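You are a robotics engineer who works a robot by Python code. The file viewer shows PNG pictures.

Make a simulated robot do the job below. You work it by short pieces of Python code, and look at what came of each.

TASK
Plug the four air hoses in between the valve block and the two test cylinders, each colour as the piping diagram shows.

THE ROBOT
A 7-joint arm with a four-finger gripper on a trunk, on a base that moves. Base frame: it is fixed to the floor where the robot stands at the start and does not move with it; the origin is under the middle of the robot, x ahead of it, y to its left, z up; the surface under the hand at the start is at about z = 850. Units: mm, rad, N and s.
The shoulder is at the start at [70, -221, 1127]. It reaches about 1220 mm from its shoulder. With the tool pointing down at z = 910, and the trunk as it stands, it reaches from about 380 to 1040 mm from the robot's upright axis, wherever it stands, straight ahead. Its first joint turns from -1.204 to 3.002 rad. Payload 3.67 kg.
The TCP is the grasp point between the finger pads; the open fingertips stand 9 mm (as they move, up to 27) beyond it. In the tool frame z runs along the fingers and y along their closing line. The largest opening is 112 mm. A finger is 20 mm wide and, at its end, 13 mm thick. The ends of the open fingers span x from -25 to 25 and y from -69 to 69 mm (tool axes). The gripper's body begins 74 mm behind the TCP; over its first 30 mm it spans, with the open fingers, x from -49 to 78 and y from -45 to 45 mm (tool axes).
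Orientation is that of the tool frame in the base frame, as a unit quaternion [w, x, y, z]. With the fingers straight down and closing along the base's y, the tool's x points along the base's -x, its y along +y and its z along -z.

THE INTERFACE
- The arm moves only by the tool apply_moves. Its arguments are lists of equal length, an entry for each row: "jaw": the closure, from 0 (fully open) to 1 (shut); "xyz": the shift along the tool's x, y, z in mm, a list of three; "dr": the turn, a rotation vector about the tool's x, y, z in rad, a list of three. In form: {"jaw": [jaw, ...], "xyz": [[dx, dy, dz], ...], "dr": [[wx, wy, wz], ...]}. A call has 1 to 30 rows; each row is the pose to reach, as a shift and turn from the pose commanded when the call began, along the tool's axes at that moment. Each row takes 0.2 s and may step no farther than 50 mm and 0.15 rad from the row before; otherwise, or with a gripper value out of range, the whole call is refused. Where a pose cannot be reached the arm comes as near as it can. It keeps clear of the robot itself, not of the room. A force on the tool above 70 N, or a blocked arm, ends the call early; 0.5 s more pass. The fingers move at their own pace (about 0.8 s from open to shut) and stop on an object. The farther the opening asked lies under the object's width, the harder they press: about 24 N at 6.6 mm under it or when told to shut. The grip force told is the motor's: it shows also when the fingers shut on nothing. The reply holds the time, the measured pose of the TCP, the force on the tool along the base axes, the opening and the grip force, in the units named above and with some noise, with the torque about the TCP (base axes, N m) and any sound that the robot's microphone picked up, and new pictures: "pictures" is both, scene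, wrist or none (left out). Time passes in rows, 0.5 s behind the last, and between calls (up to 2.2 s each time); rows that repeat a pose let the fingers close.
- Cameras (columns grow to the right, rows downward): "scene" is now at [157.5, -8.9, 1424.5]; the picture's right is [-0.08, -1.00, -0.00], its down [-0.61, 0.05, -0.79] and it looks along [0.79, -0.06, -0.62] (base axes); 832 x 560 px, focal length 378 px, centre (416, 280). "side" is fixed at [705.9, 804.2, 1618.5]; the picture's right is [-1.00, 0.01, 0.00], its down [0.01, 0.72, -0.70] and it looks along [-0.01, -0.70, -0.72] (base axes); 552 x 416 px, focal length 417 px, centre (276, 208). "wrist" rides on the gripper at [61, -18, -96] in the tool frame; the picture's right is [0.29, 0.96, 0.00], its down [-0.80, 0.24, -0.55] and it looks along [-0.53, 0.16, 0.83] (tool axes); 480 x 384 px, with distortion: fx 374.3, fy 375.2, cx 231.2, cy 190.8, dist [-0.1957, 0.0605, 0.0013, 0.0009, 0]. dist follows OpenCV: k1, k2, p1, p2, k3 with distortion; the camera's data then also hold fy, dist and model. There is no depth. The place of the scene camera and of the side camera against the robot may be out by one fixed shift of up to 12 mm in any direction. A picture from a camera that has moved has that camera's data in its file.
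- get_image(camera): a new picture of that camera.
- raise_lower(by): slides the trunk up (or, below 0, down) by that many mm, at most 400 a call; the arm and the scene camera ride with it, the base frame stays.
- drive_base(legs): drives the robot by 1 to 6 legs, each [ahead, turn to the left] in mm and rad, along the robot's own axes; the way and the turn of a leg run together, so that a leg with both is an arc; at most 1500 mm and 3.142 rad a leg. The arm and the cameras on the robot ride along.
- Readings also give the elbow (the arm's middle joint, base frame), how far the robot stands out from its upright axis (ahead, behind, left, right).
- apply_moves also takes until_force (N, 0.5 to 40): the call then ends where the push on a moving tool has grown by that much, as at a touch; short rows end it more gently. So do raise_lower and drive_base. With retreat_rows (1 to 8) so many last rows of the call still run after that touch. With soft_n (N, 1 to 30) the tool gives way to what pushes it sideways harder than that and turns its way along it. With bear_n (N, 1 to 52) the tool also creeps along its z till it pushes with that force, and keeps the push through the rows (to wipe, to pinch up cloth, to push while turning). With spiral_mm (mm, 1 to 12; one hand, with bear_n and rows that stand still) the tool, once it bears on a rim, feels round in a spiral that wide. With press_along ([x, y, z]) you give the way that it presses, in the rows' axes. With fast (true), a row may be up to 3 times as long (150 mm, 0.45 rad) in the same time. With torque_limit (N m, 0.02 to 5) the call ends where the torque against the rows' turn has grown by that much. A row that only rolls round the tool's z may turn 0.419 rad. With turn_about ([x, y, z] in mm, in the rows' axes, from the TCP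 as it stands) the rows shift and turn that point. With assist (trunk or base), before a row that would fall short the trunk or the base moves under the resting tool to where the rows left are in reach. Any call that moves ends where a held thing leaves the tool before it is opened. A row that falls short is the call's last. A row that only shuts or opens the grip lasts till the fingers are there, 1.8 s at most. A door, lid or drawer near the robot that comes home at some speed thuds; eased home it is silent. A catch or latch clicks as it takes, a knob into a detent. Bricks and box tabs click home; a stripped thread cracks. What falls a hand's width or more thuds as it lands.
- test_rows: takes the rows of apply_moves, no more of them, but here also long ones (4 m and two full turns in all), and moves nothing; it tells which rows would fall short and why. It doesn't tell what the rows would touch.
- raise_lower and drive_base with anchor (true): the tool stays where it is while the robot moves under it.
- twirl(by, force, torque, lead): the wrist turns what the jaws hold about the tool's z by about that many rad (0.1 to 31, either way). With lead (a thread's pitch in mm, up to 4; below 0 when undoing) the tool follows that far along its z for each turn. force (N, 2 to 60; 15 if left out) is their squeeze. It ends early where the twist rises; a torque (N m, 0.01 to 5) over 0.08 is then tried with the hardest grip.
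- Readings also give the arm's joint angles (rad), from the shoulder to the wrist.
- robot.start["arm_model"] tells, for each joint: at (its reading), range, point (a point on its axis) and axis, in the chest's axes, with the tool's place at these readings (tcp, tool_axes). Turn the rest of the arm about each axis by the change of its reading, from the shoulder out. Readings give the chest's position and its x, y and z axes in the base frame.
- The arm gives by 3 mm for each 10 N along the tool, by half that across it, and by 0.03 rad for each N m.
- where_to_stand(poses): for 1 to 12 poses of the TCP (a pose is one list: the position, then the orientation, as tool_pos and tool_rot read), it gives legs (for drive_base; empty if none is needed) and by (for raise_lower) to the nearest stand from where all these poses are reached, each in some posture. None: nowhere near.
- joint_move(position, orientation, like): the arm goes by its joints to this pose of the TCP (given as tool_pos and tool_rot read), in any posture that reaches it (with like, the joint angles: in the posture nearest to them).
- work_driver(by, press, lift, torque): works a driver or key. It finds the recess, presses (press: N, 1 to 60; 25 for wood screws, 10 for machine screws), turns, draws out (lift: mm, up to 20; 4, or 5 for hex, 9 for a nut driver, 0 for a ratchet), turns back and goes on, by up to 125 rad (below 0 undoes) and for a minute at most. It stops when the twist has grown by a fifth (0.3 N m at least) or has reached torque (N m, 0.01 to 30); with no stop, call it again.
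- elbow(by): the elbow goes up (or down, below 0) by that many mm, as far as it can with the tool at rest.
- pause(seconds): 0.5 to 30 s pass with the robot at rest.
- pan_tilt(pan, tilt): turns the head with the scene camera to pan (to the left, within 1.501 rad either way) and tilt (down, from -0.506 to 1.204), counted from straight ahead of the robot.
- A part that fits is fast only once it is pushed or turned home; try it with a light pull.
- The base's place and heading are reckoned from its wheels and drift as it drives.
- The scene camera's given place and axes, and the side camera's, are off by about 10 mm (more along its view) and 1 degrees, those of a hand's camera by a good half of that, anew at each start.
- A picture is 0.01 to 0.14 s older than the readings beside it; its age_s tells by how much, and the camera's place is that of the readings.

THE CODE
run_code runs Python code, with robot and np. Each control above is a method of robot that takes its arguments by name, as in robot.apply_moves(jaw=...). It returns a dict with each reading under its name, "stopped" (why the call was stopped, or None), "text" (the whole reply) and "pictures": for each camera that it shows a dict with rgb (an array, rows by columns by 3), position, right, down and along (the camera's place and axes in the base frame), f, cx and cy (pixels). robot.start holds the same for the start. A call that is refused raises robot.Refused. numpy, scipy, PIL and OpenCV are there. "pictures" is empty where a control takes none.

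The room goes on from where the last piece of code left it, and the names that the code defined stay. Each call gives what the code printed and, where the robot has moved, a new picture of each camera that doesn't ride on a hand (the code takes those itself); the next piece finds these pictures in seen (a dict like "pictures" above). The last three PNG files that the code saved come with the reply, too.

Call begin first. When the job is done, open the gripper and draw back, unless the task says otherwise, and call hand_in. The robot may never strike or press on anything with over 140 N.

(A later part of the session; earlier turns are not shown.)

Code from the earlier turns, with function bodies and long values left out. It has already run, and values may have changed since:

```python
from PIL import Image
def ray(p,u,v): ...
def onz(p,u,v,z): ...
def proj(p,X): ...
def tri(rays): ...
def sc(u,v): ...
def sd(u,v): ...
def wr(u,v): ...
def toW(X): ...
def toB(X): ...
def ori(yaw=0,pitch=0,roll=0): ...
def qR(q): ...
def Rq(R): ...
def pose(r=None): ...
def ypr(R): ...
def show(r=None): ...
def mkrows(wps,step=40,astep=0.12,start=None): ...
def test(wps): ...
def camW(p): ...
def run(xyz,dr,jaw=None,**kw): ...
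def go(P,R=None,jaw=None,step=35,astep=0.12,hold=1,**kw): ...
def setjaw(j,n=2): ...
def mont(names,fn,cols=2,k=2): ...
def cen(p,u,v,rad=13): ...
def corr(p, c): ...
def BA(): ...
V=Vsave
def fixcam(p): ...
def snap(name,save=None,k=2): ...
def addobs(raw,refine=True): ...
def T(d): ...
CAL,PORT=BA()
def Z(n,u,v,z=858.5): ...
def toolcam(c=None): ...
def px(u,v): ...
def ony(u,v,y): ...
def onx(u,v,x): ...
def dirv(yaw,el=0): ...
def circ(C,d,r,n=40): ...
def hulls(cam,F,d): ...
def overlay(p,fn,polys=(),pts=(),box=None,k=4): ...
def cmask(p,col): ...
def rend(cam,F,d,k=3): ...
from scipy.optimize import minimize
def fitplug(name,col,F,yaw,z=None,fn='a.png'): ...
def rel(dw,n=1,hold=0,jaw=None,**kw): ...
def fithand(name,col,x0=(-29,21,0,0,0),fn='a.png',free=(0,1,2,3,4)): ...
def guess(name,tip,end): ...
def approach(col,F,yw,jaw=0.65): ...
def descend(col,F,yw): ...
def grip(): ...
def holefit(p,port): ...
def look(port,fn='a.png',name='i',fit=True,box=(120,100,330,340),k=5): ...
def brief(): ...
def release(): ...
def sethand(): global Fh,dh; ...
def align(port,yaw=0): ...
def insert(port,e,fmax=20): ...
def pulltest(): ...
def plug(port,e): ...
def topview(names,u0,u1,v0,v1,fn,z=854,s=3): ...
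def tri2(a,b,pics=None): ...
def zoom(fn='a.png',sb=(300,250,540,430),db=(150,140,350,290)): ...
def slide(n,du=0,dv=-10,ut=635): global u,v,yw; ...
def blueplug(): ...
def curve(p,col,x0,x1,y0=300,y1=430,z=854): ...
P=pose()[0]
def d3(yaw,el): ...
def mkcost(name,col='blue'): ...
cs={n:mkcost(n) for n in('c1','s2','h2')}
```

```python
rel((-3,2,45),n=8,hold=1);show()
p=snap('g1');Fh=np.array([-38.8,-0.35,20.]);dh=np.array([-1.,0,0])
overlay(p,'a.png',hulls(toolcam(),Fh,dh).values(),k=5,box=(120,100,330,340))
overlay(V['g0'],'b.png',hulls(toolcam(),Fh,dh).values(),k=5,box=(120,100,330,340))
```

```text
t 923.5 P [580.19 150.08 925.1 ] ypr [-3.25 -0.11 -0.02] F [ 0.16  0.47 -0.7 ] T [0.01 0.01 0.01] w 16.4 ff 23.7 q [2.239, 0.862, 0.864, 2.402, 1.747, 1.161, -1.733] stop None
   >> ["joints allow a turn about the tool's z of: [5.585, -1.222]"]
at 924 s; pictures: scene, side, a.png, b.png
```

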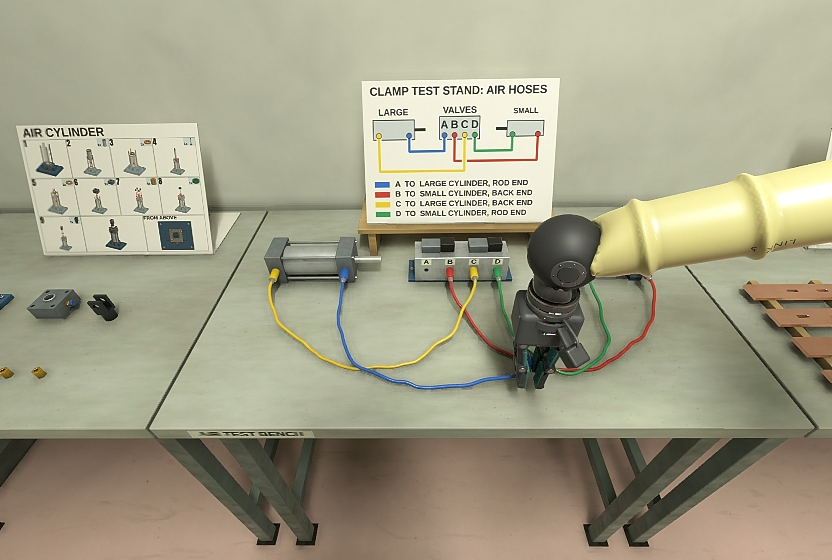

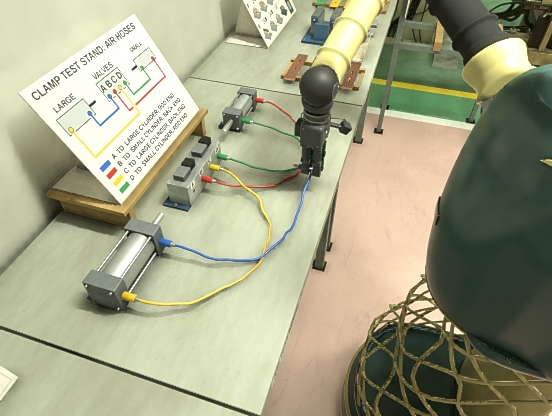

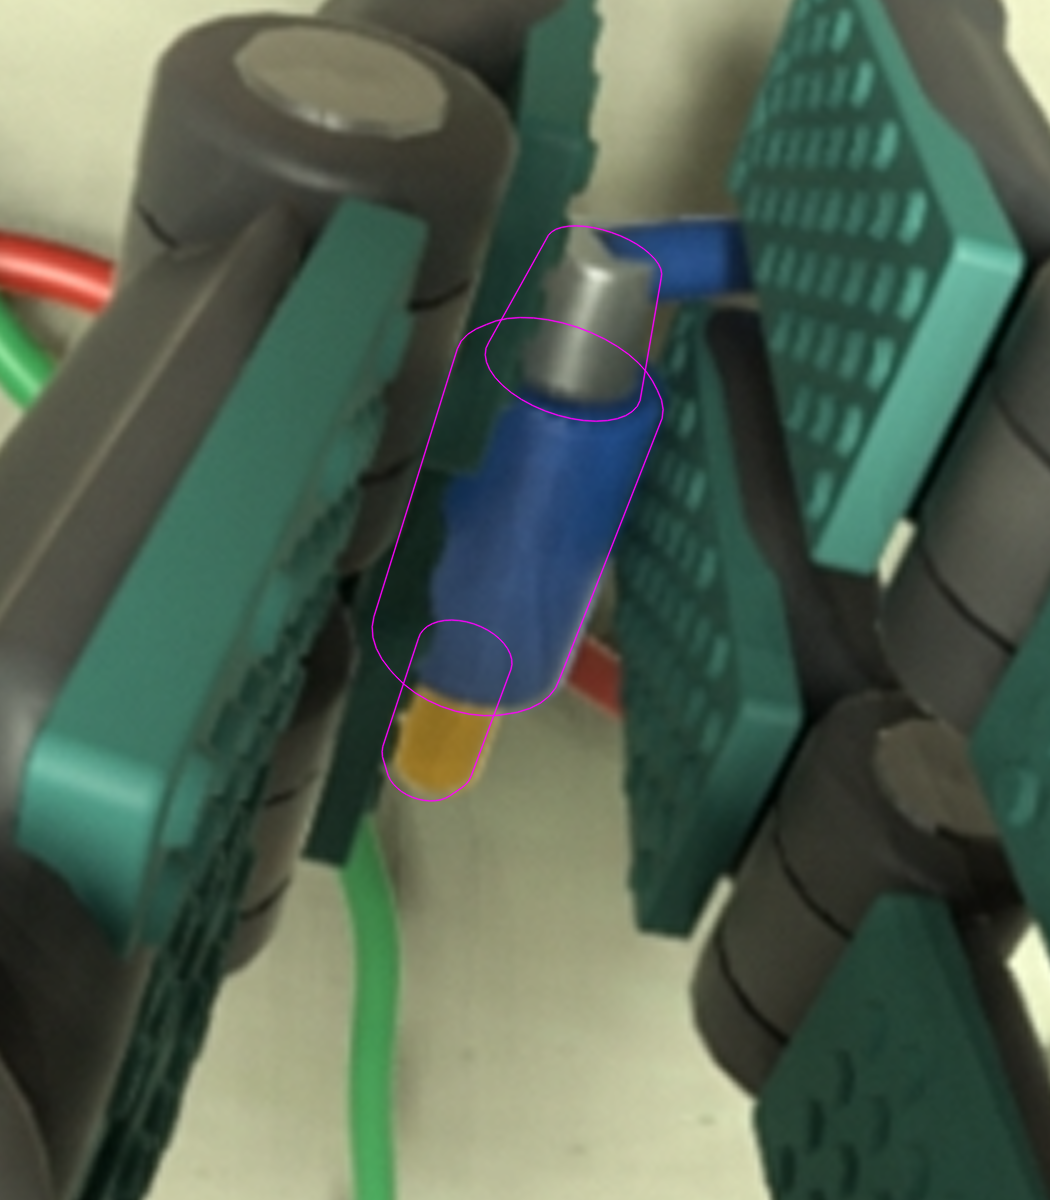

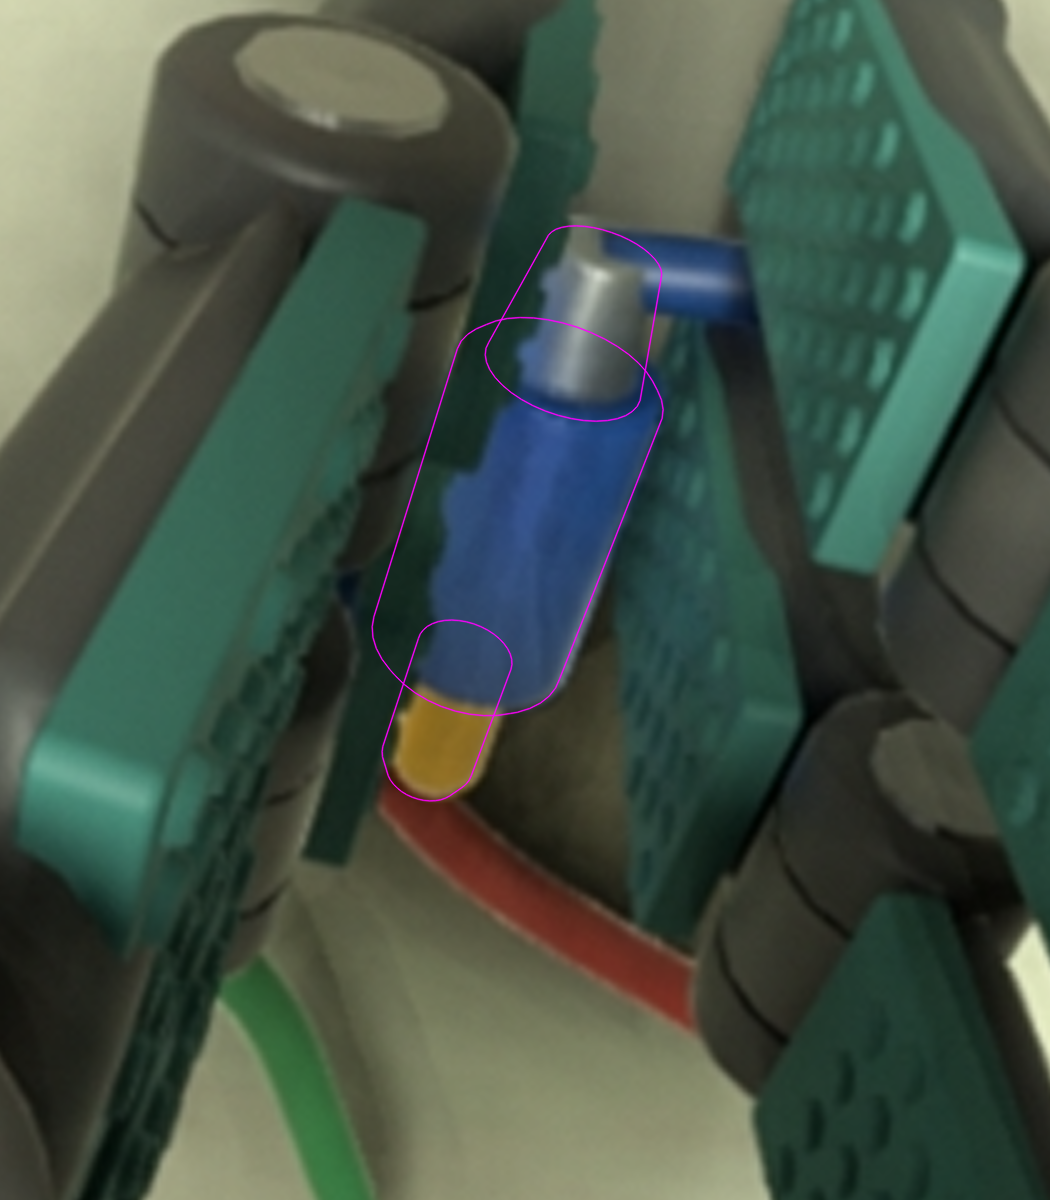

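```python
Fh=np.array([-38.3,0.05,20.])
go((630,220,950),ori(-2,0),step=10);brief()
go((700,290,950),ori(0,0),step=10);brief()
go((745,308,935),ori(0,0),step=10);brief()
pics=zoom('a.png',sb=(260,230,500,410));p=snap('g2');overlay(p,'b.png',hulls(toolcam(),Fh,dh).values(),k=5,box=(120,100,330,340))
```

```text
P [629.06 219.85 947.9 ] F [0.77 0.88 0.2 ] T [ 0.01 -0.04 -0.02] w 16.4 []
P [700.61 290.02 949.6 ] F [-0.   -0.32  0.1 ] T [-0.04  0.01 -0.02] w 16.4 []
P [744.94 307.96 936.3 ] F [-0.22  0.03 -0.6 ] T [ 0.01 -0.01  0.  ] w 16.4 []
at 931 s; pictures: scene, side, a.png, b.png
```

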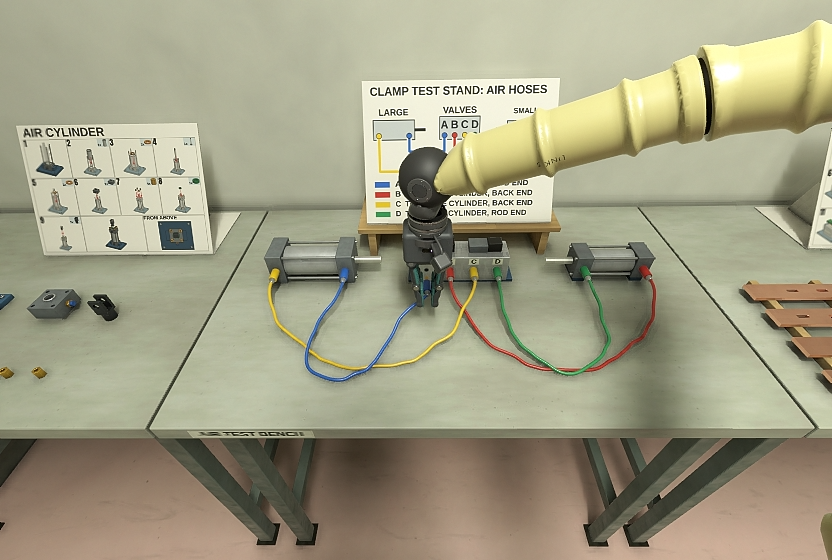

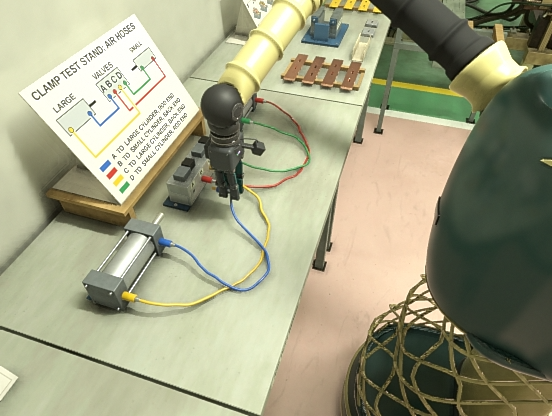

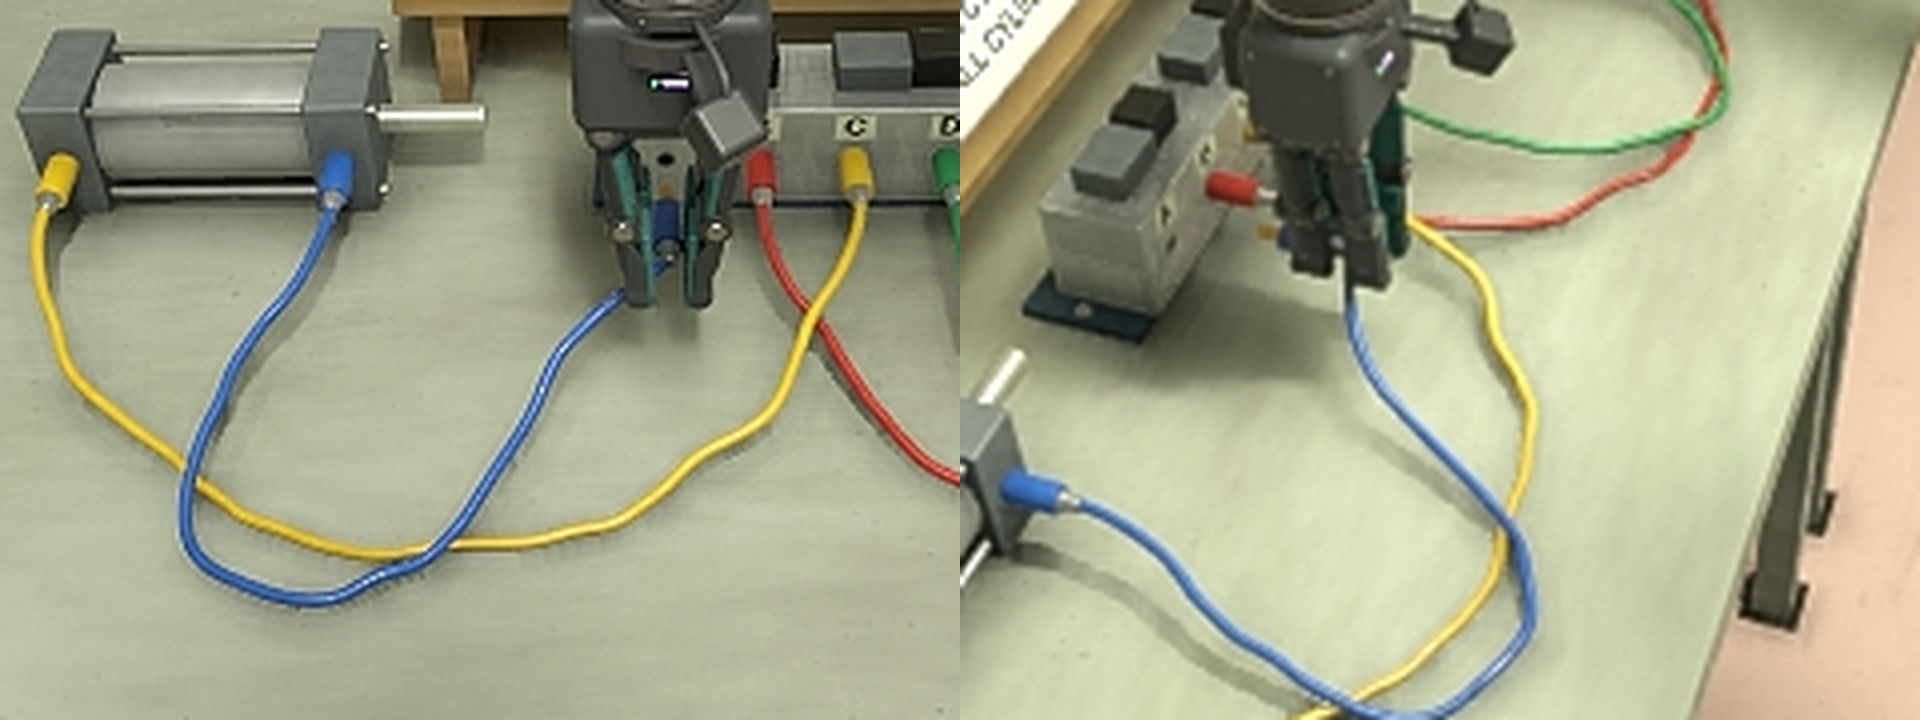

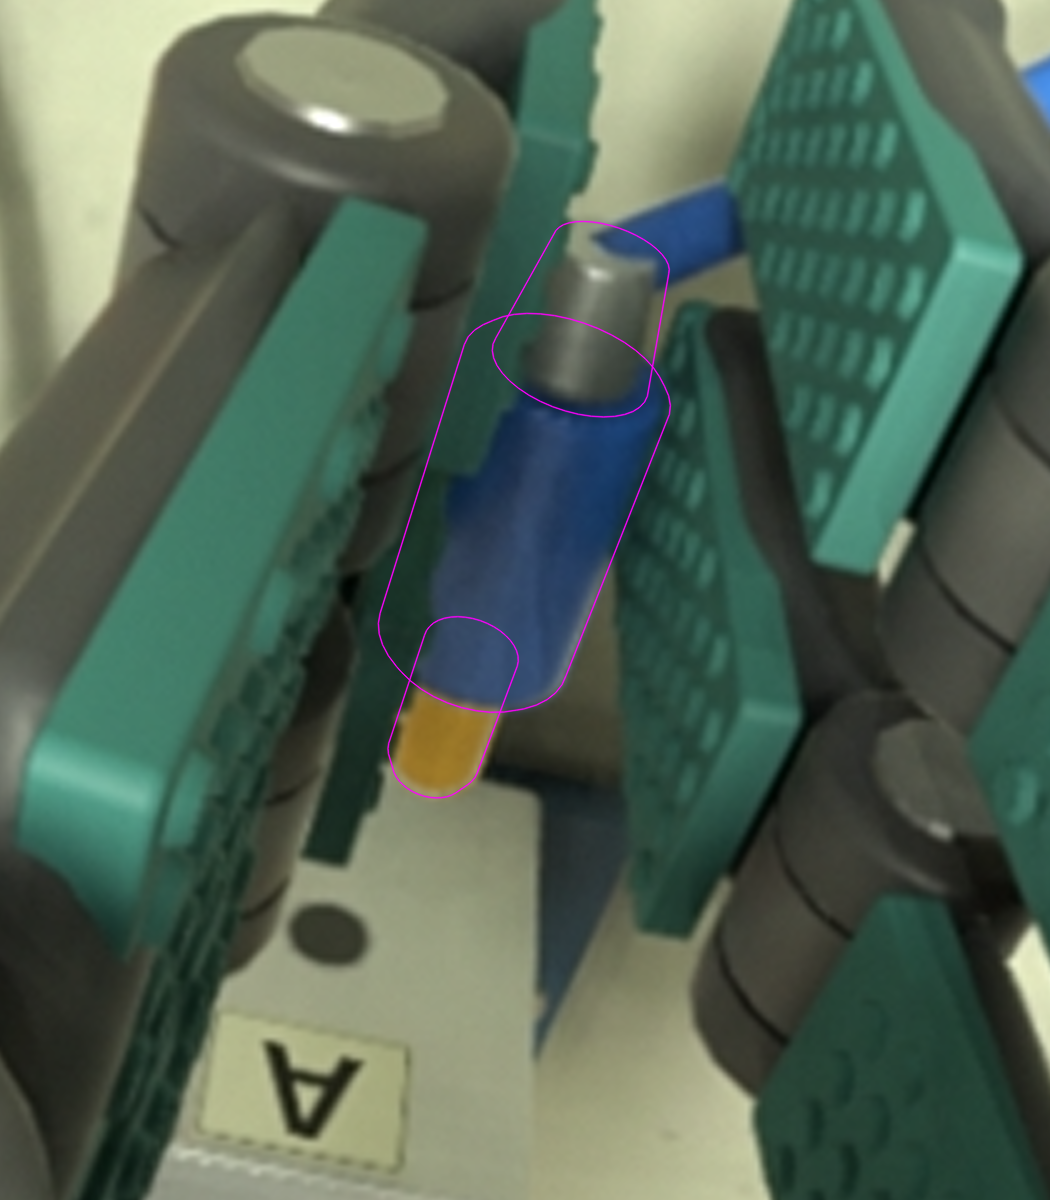

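```python
e=align('A');print(e);show()
```

```text
t 932.4 P [776.78 307.35 909.  ] ypr [-0.1  -0.34 -0.05] F [-0.19  0.25  0.3 ] T [-0.    0.01  0.08] w 16.4 ff 24.1 q [2.023, 0.449, 1.007, 1.857, 1.897, 1.141, -1.92] stop None
   >> ["joints allow a turn about the tool's z of: [5.585, -1.047]"]
hole [850.43 306.61 890.29] hole-tip [20.62 -0.83  1.7 ]
hole [850.43 306.08 891.88] hole-tip [11.53  0.42  1.19]
[11.53  0.42  1.19]
t 934.4 P [785.72 305.72 911.  ] ypr [-0.1  -0.34 -0.05] F [-0.76  0.07 -0.7 ] T [-0.02  0.04  0.02] w 16.4 ff 23.6 q [2.019, 0.445, 1.011, 1.838, 1.902, 1.148, -1.936] stop None
   >> ['mean force: [0.07, -0.16, -0.23]']
at 934 s; pictures: scene, side, b.png, a.png
```

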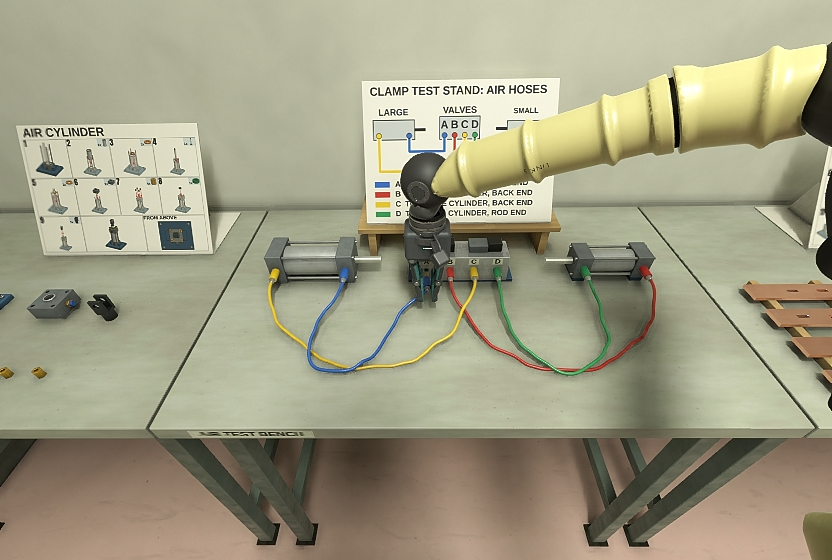

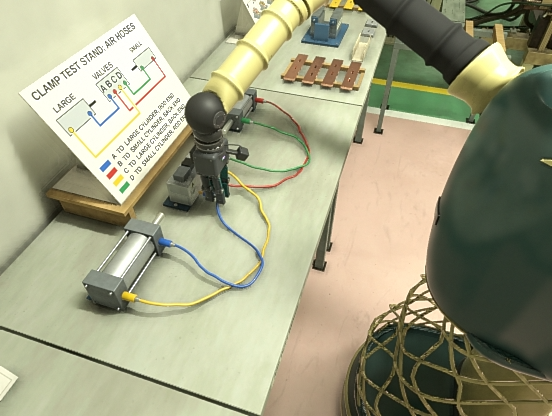

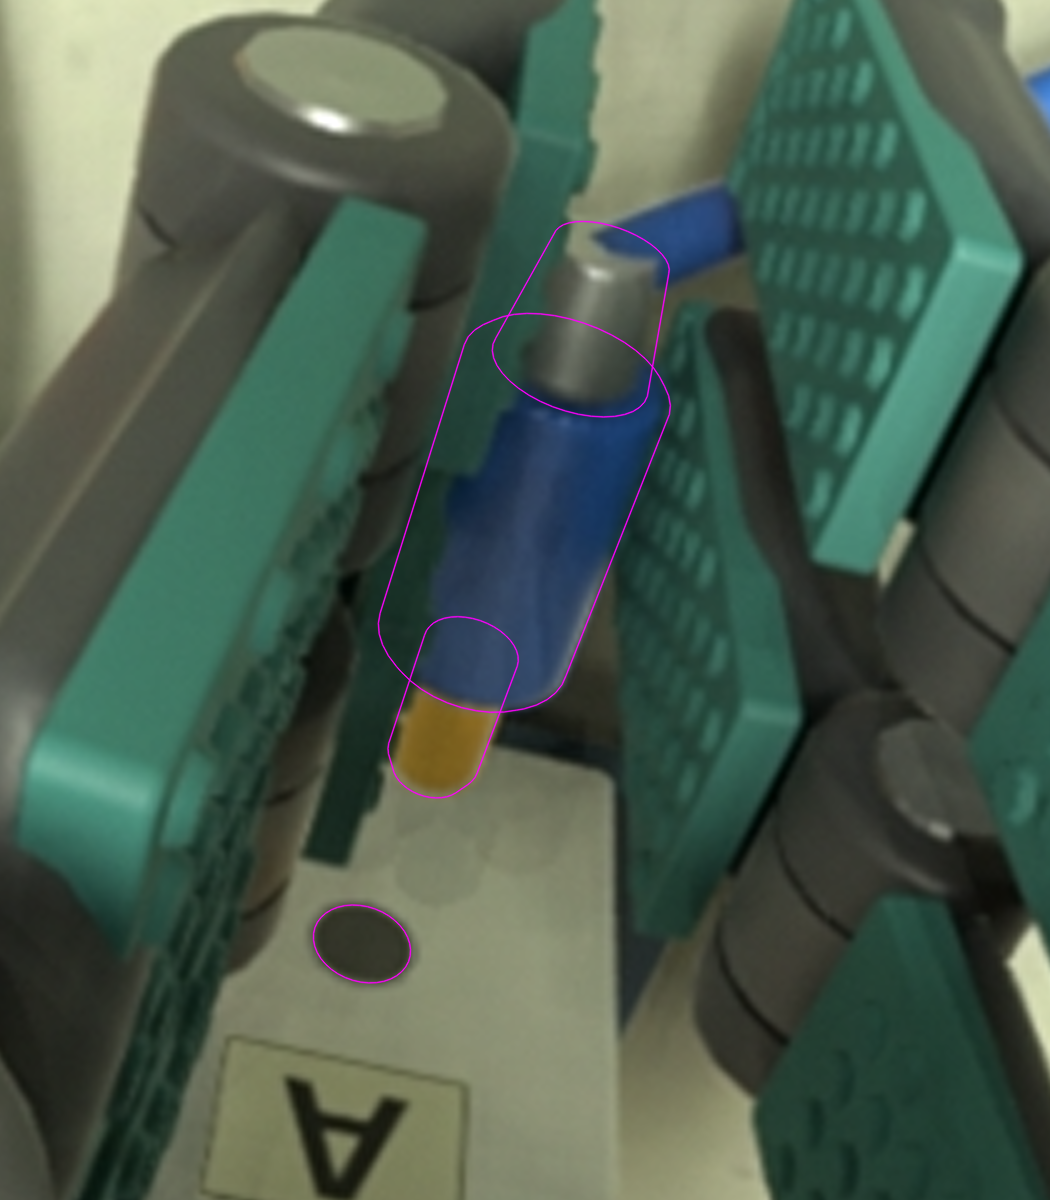

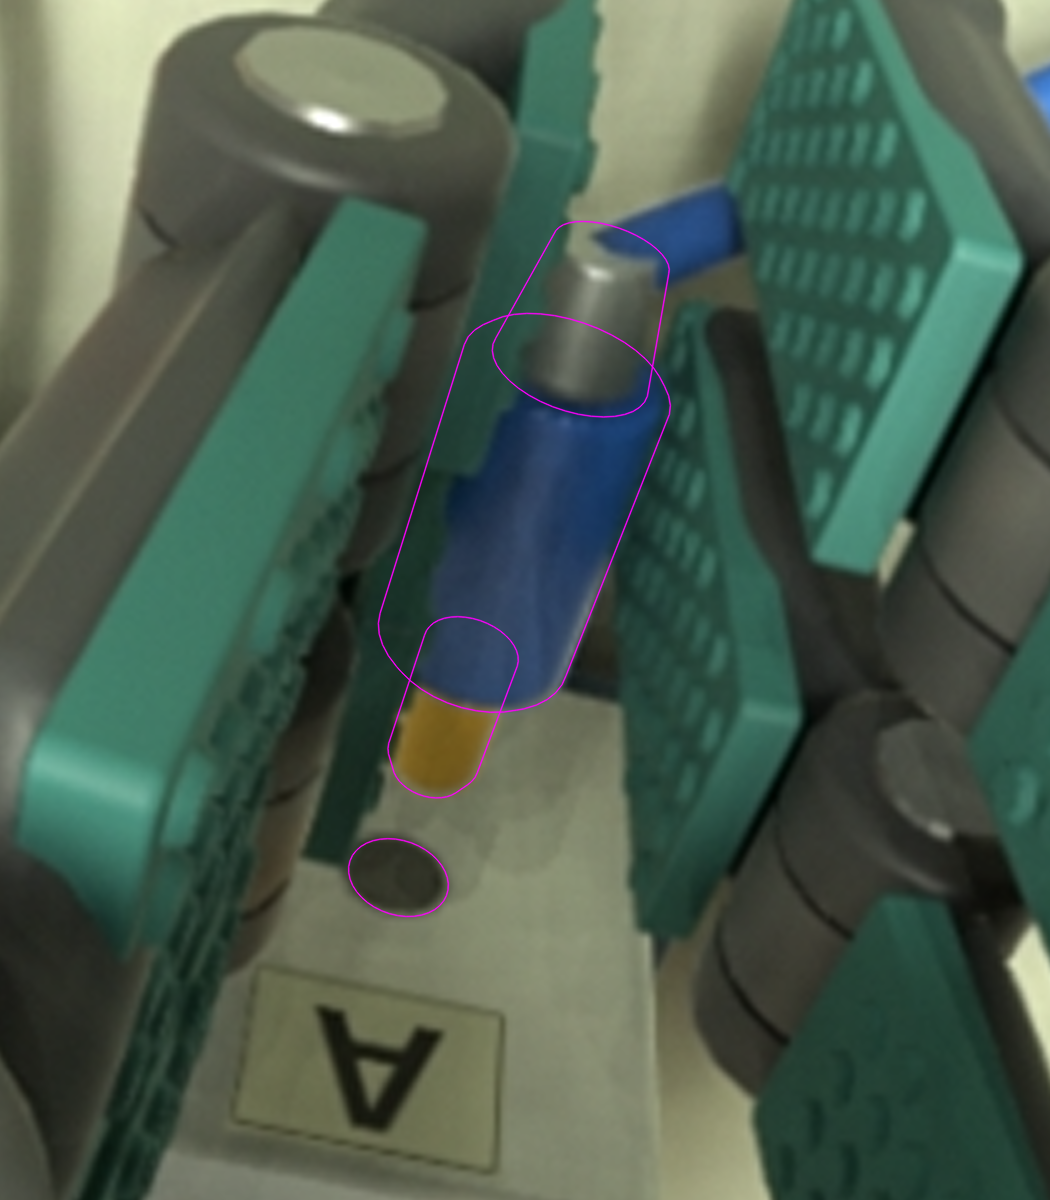

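```python
e[2]=0
ok,dp=insert('A',e)
good=bool(ok and dp>11 and pulltest());print('good',good)
look('A',fit=False,fn='b.png');pics=zoom('a.png',sb=(340,210,520,345),db=(150,140,290,245))
```

```text
P [792.12 307.69 909.5 ] F [-0.06 -0.07 -0.44] T [ 0.02 -0.02  0.04] w 15.4 []
P [795.16 308.05 910.4 ] F [ 0.23 -0.23 -0.59] T [-0.01  0.04  0.03] w 15.4 []
P [797.84 306.6  909.6 ] F [-0.21 -0.55 -0.28] T [0.   0.   0.02] w 15.4 []
P [799.43 307.54 910.2 ] F [ 0.1  -0.16 -0.42] T [0.03 0.01 0.06] w 15.4 []
P [800.5  307.47 910.  ] F [-0.94  0.01  0.81] T [-0.03 -0.02  0.01] w 15.4 []
P [802.68 306.91 909.7 ] F [-3.32  0.36  0.94] T [-0.01  0.07  0.08] w 15.4 []
P [803.21 306.56 909.2 ] F [-4.75  0.32  1.  ] T [0.02 0.05 0.03] w 15.4 []
P [807.04 306.75 909.5 ] F [-3.61  0.75 -0.81] T [0.01 0.14 0.07] w 15.4 []
P [806.07 307.8  909.9 ] F [-6.87  0.19  1.39] T [0.01 0.07 0.01] w 15.4 []
P [808.87 306.29 910.8 ] F [-10.86  -0.97   1.67] T [-0.06  0.18 -0.04] w 15.4 []
P [807.99 306.74 909.7 ] F [-13.36  -2.37  -0.45] T [-0.03  0.26 -0.08] w 15.4 []
P [811.57 307.37 909.8 ] F [-9.62 -0.18 -0.69] T [-0.02  0.28  0.03] w 15.4 ['heard: snap']
P [812.13 306.93 910.  ] F [-13.24  -0.48  -0.6 ] T [-0.04  0.28  0.01] w 15.4 []
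P [812.2  307.05 910.1 ] F [-19.71  -1.16   1.84] T [-0.09  0.38 -0.09] w 15.4 []
P [812.29 307.08 910.1 ] F [-23.15  -1.87   1.66] T [-0.03  0.43 -0.06] w 15.4 []
snap True depth 15.164846917701766
P [811.85 306.83 909.5 ] F [ 4.48  1.66 -2.29] T [0.02 0.08 0.09] w 15.4 []
pull [ 4.48  1.66 -2.29] moved -0.4448159539081189
P [811.94 306.87 909.7 ] F [-0.63  1.88 -3.61] T [0.01 0.21 0.07] w 15.4 []
good True
hole [850.43 307.86 888.91] hole-tip [-14.61   0.93  -0.25]
at 960 s; pictures: scene, side, b.png, a.png
```

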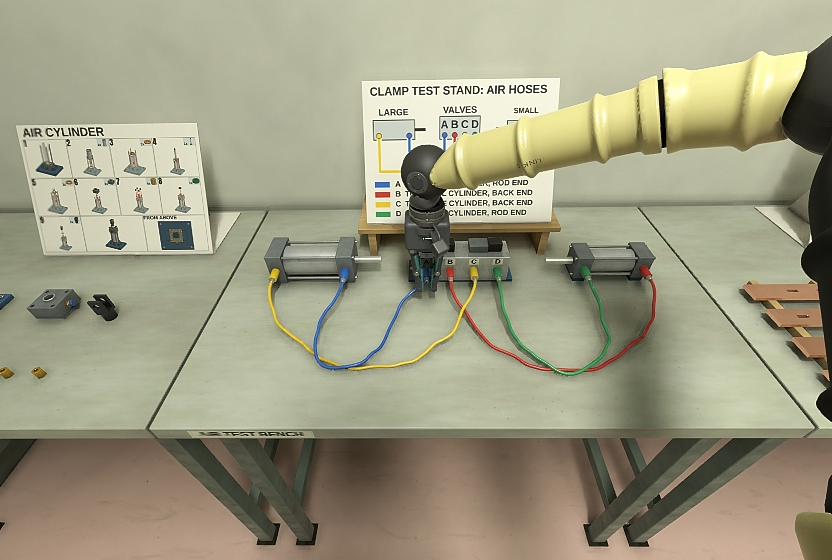

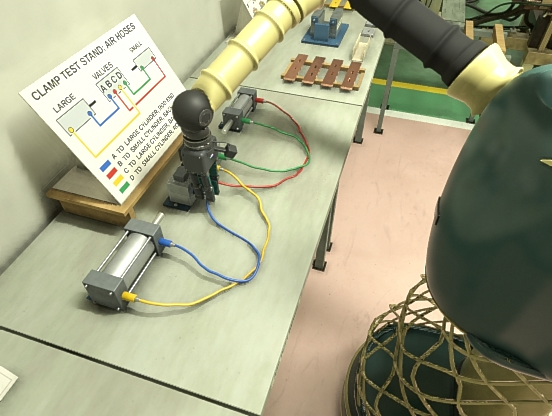

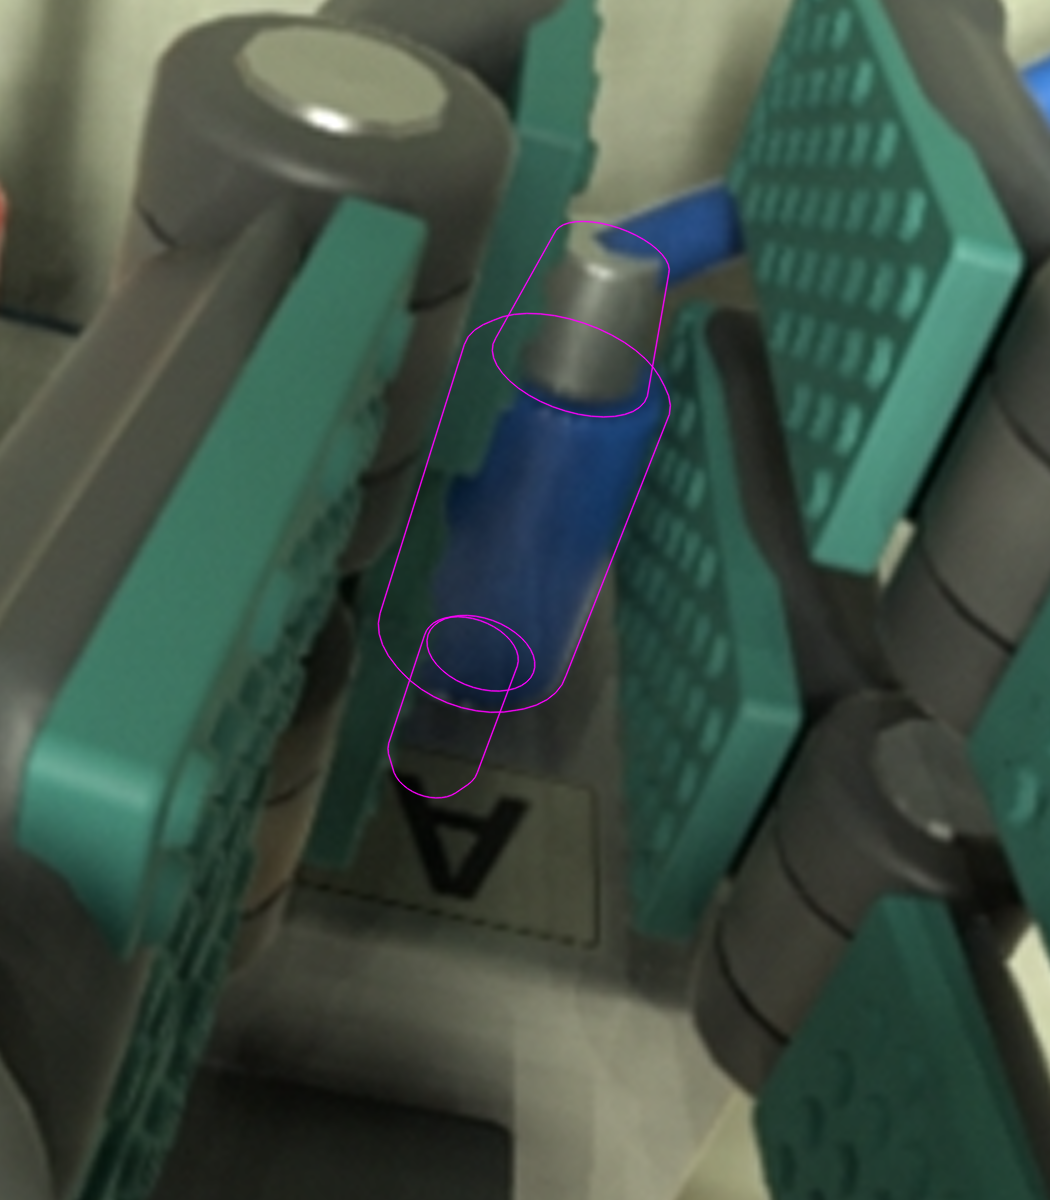

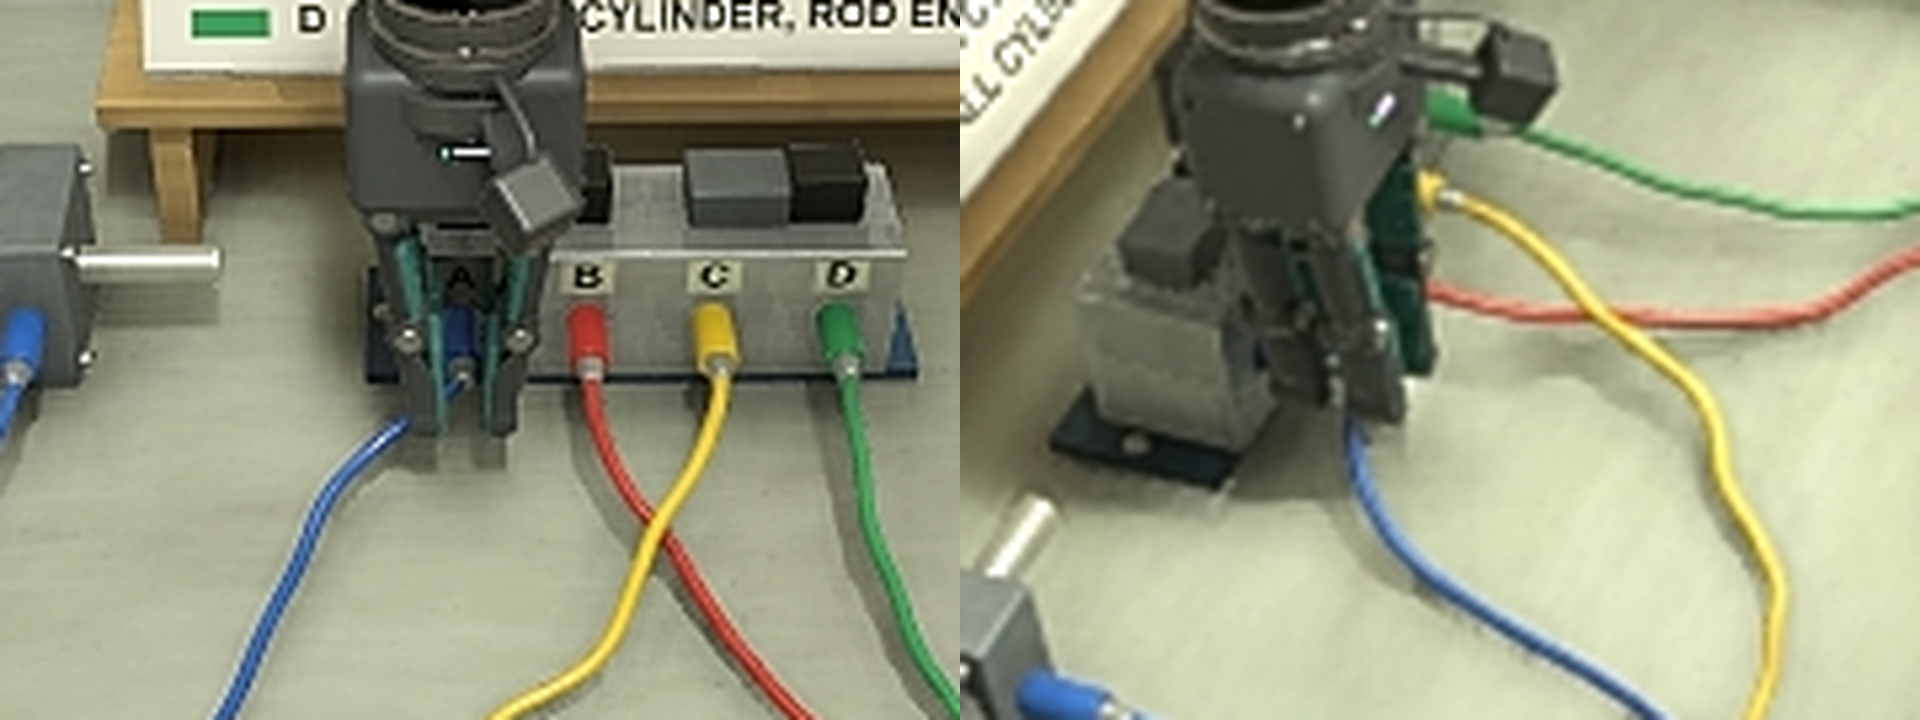

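```python
setjaw(0.76,3);brief()
rel((0,0,20),n=5,hold=1);brief()
rel((-8,0,60),n=5,hold=1);brief()
snap('fA','b.png');pics=zoom('a.png',sb=(250,210,530,420),db=(70,120,330,315))
```

```text
P [812.   306.36 909.6 ] F [-1.25 -0.37  0.24] T [-0.02  0.03  0.02] w 26.5 []
P [812.01 307.62 930.9 ] F [-0.48 -0.15 -0.9 ] T [ 0.    0.   -0.02] w 26.5 []
P [804.83 306.45 990.  ] F [1.27 0.94 0.6 ] T [0.03 0.01 0.  ] w 26.5 []
at 964 s; pictures: scene, side, b.png, a.png
```

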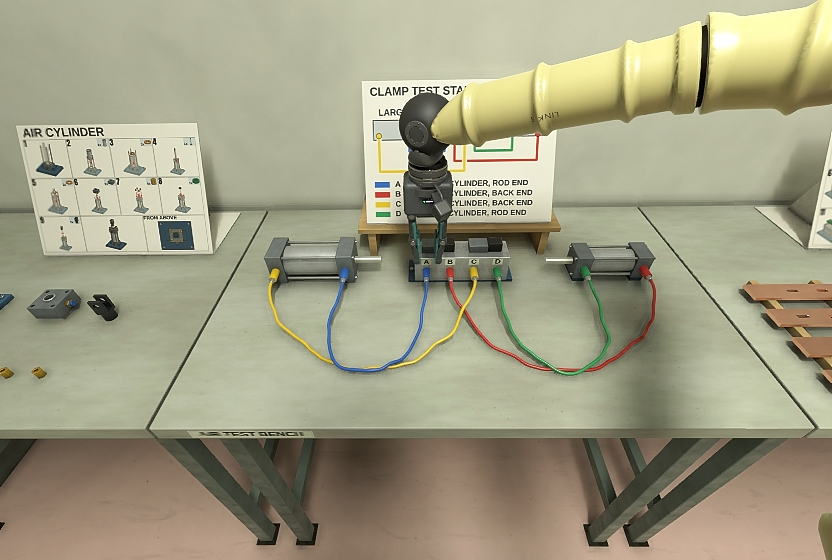

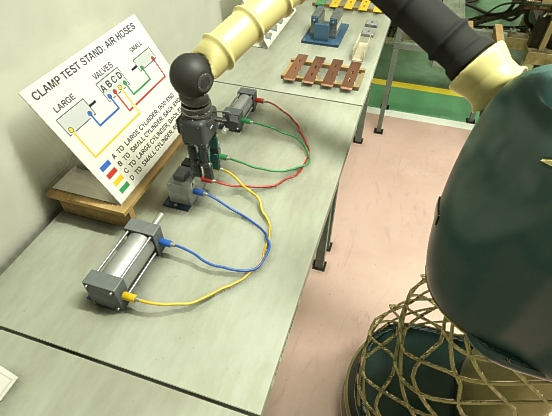

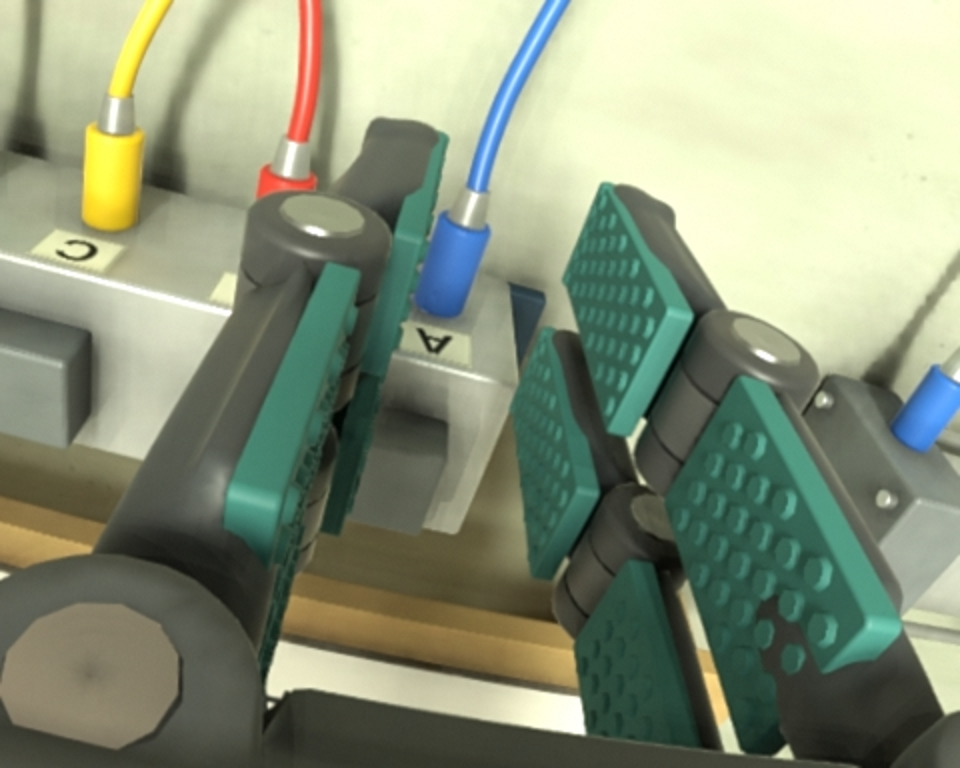

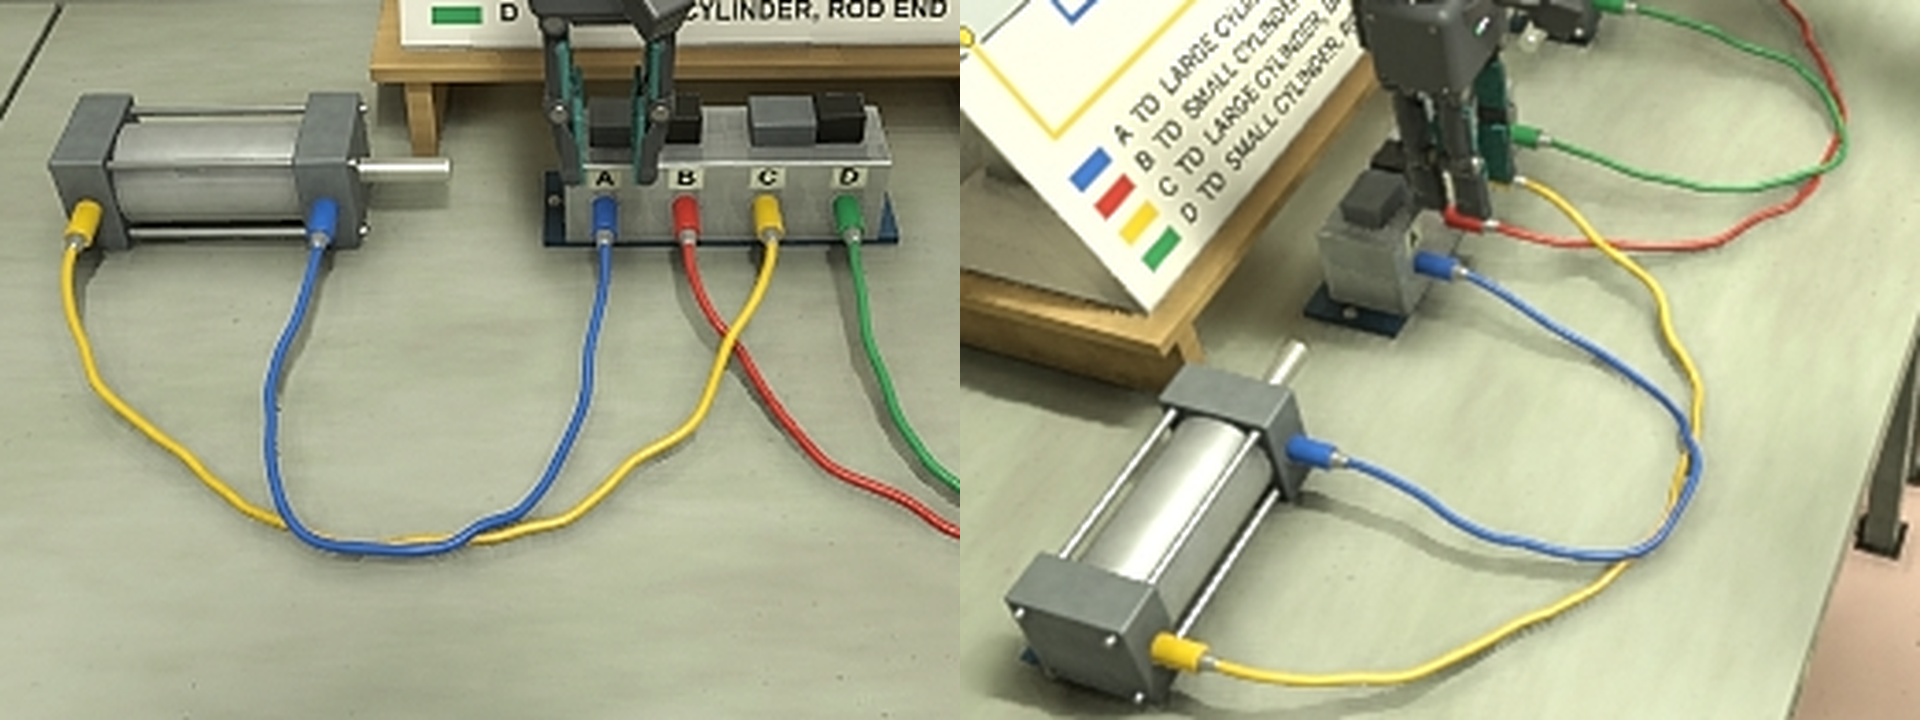

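```python
go((805,307,1005),ori(0,0),jaw=0.3,step=15)
tiles=[]
def chk(ports,v):
    go((805,v,1005),ori(0,0),step=30,hold=2);p=snap('k');cam=corr(p,CAL)
    for k in ports:
        X=PORT[k];q=proj(cam,np.array([X+[-12,0,0]]))[0];x,y=int(q[0]),int(q[1])
        overlay(p,'t.png',hulls(cam,X,np.array([1.,0,0])).values(),k=5,box=(x-40,y-45,x+40,y+45))
        raw=Image.fromarray(p['rgb']).crop((x-40,y-45,x+40,y+45)).resize((400,450),Image.BICUBIC)
        tiles.append((k,raw,Image.open('t.png').copy()))
print(list(PORT))
K=list(PORT)
chk(['Lr'],482);chk(['Lb'],632);chk(['A','B'],280);chk(['C','D'],180);chk(['Sr'],-27);chk(['Sb'],-153);show()
for j,fn in((1,'a.png'),(2,'b.png')):
    M=Image.new('RGB',(1600,900))
    for i,t in enumerate(tiles): M.paste(t[j].resize((400,450)),((i%4)*400,(i//4)*450))
    M.save(fn)
print([t[0] for t in tiles])
```

```text
['A', 'B', 'C', 'D', 'Lb', 'Lr', 'Sb', 'Sr']
t 980.8 P [ 806.43 -152.93 1006.  ] ypr [ 0.01 -0.13  0.1 ] F [-0.09  0.29 -0.1 ] T [-0.03 -0.01 -0.01] w 78.3 ff 0.1 q [2.227, 1.11, 0.902, 1.719, 1.834, 1.471, -2.642] stop None
   >> ['mean force: [0.03, 0.18, -0.59]']
['Lr', 'Lb', 'A', 'B', 'C', 'D', 'Sr', 'Sb']
at 981 s; pictures: scene, side, t.png, a.png, b.png
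```

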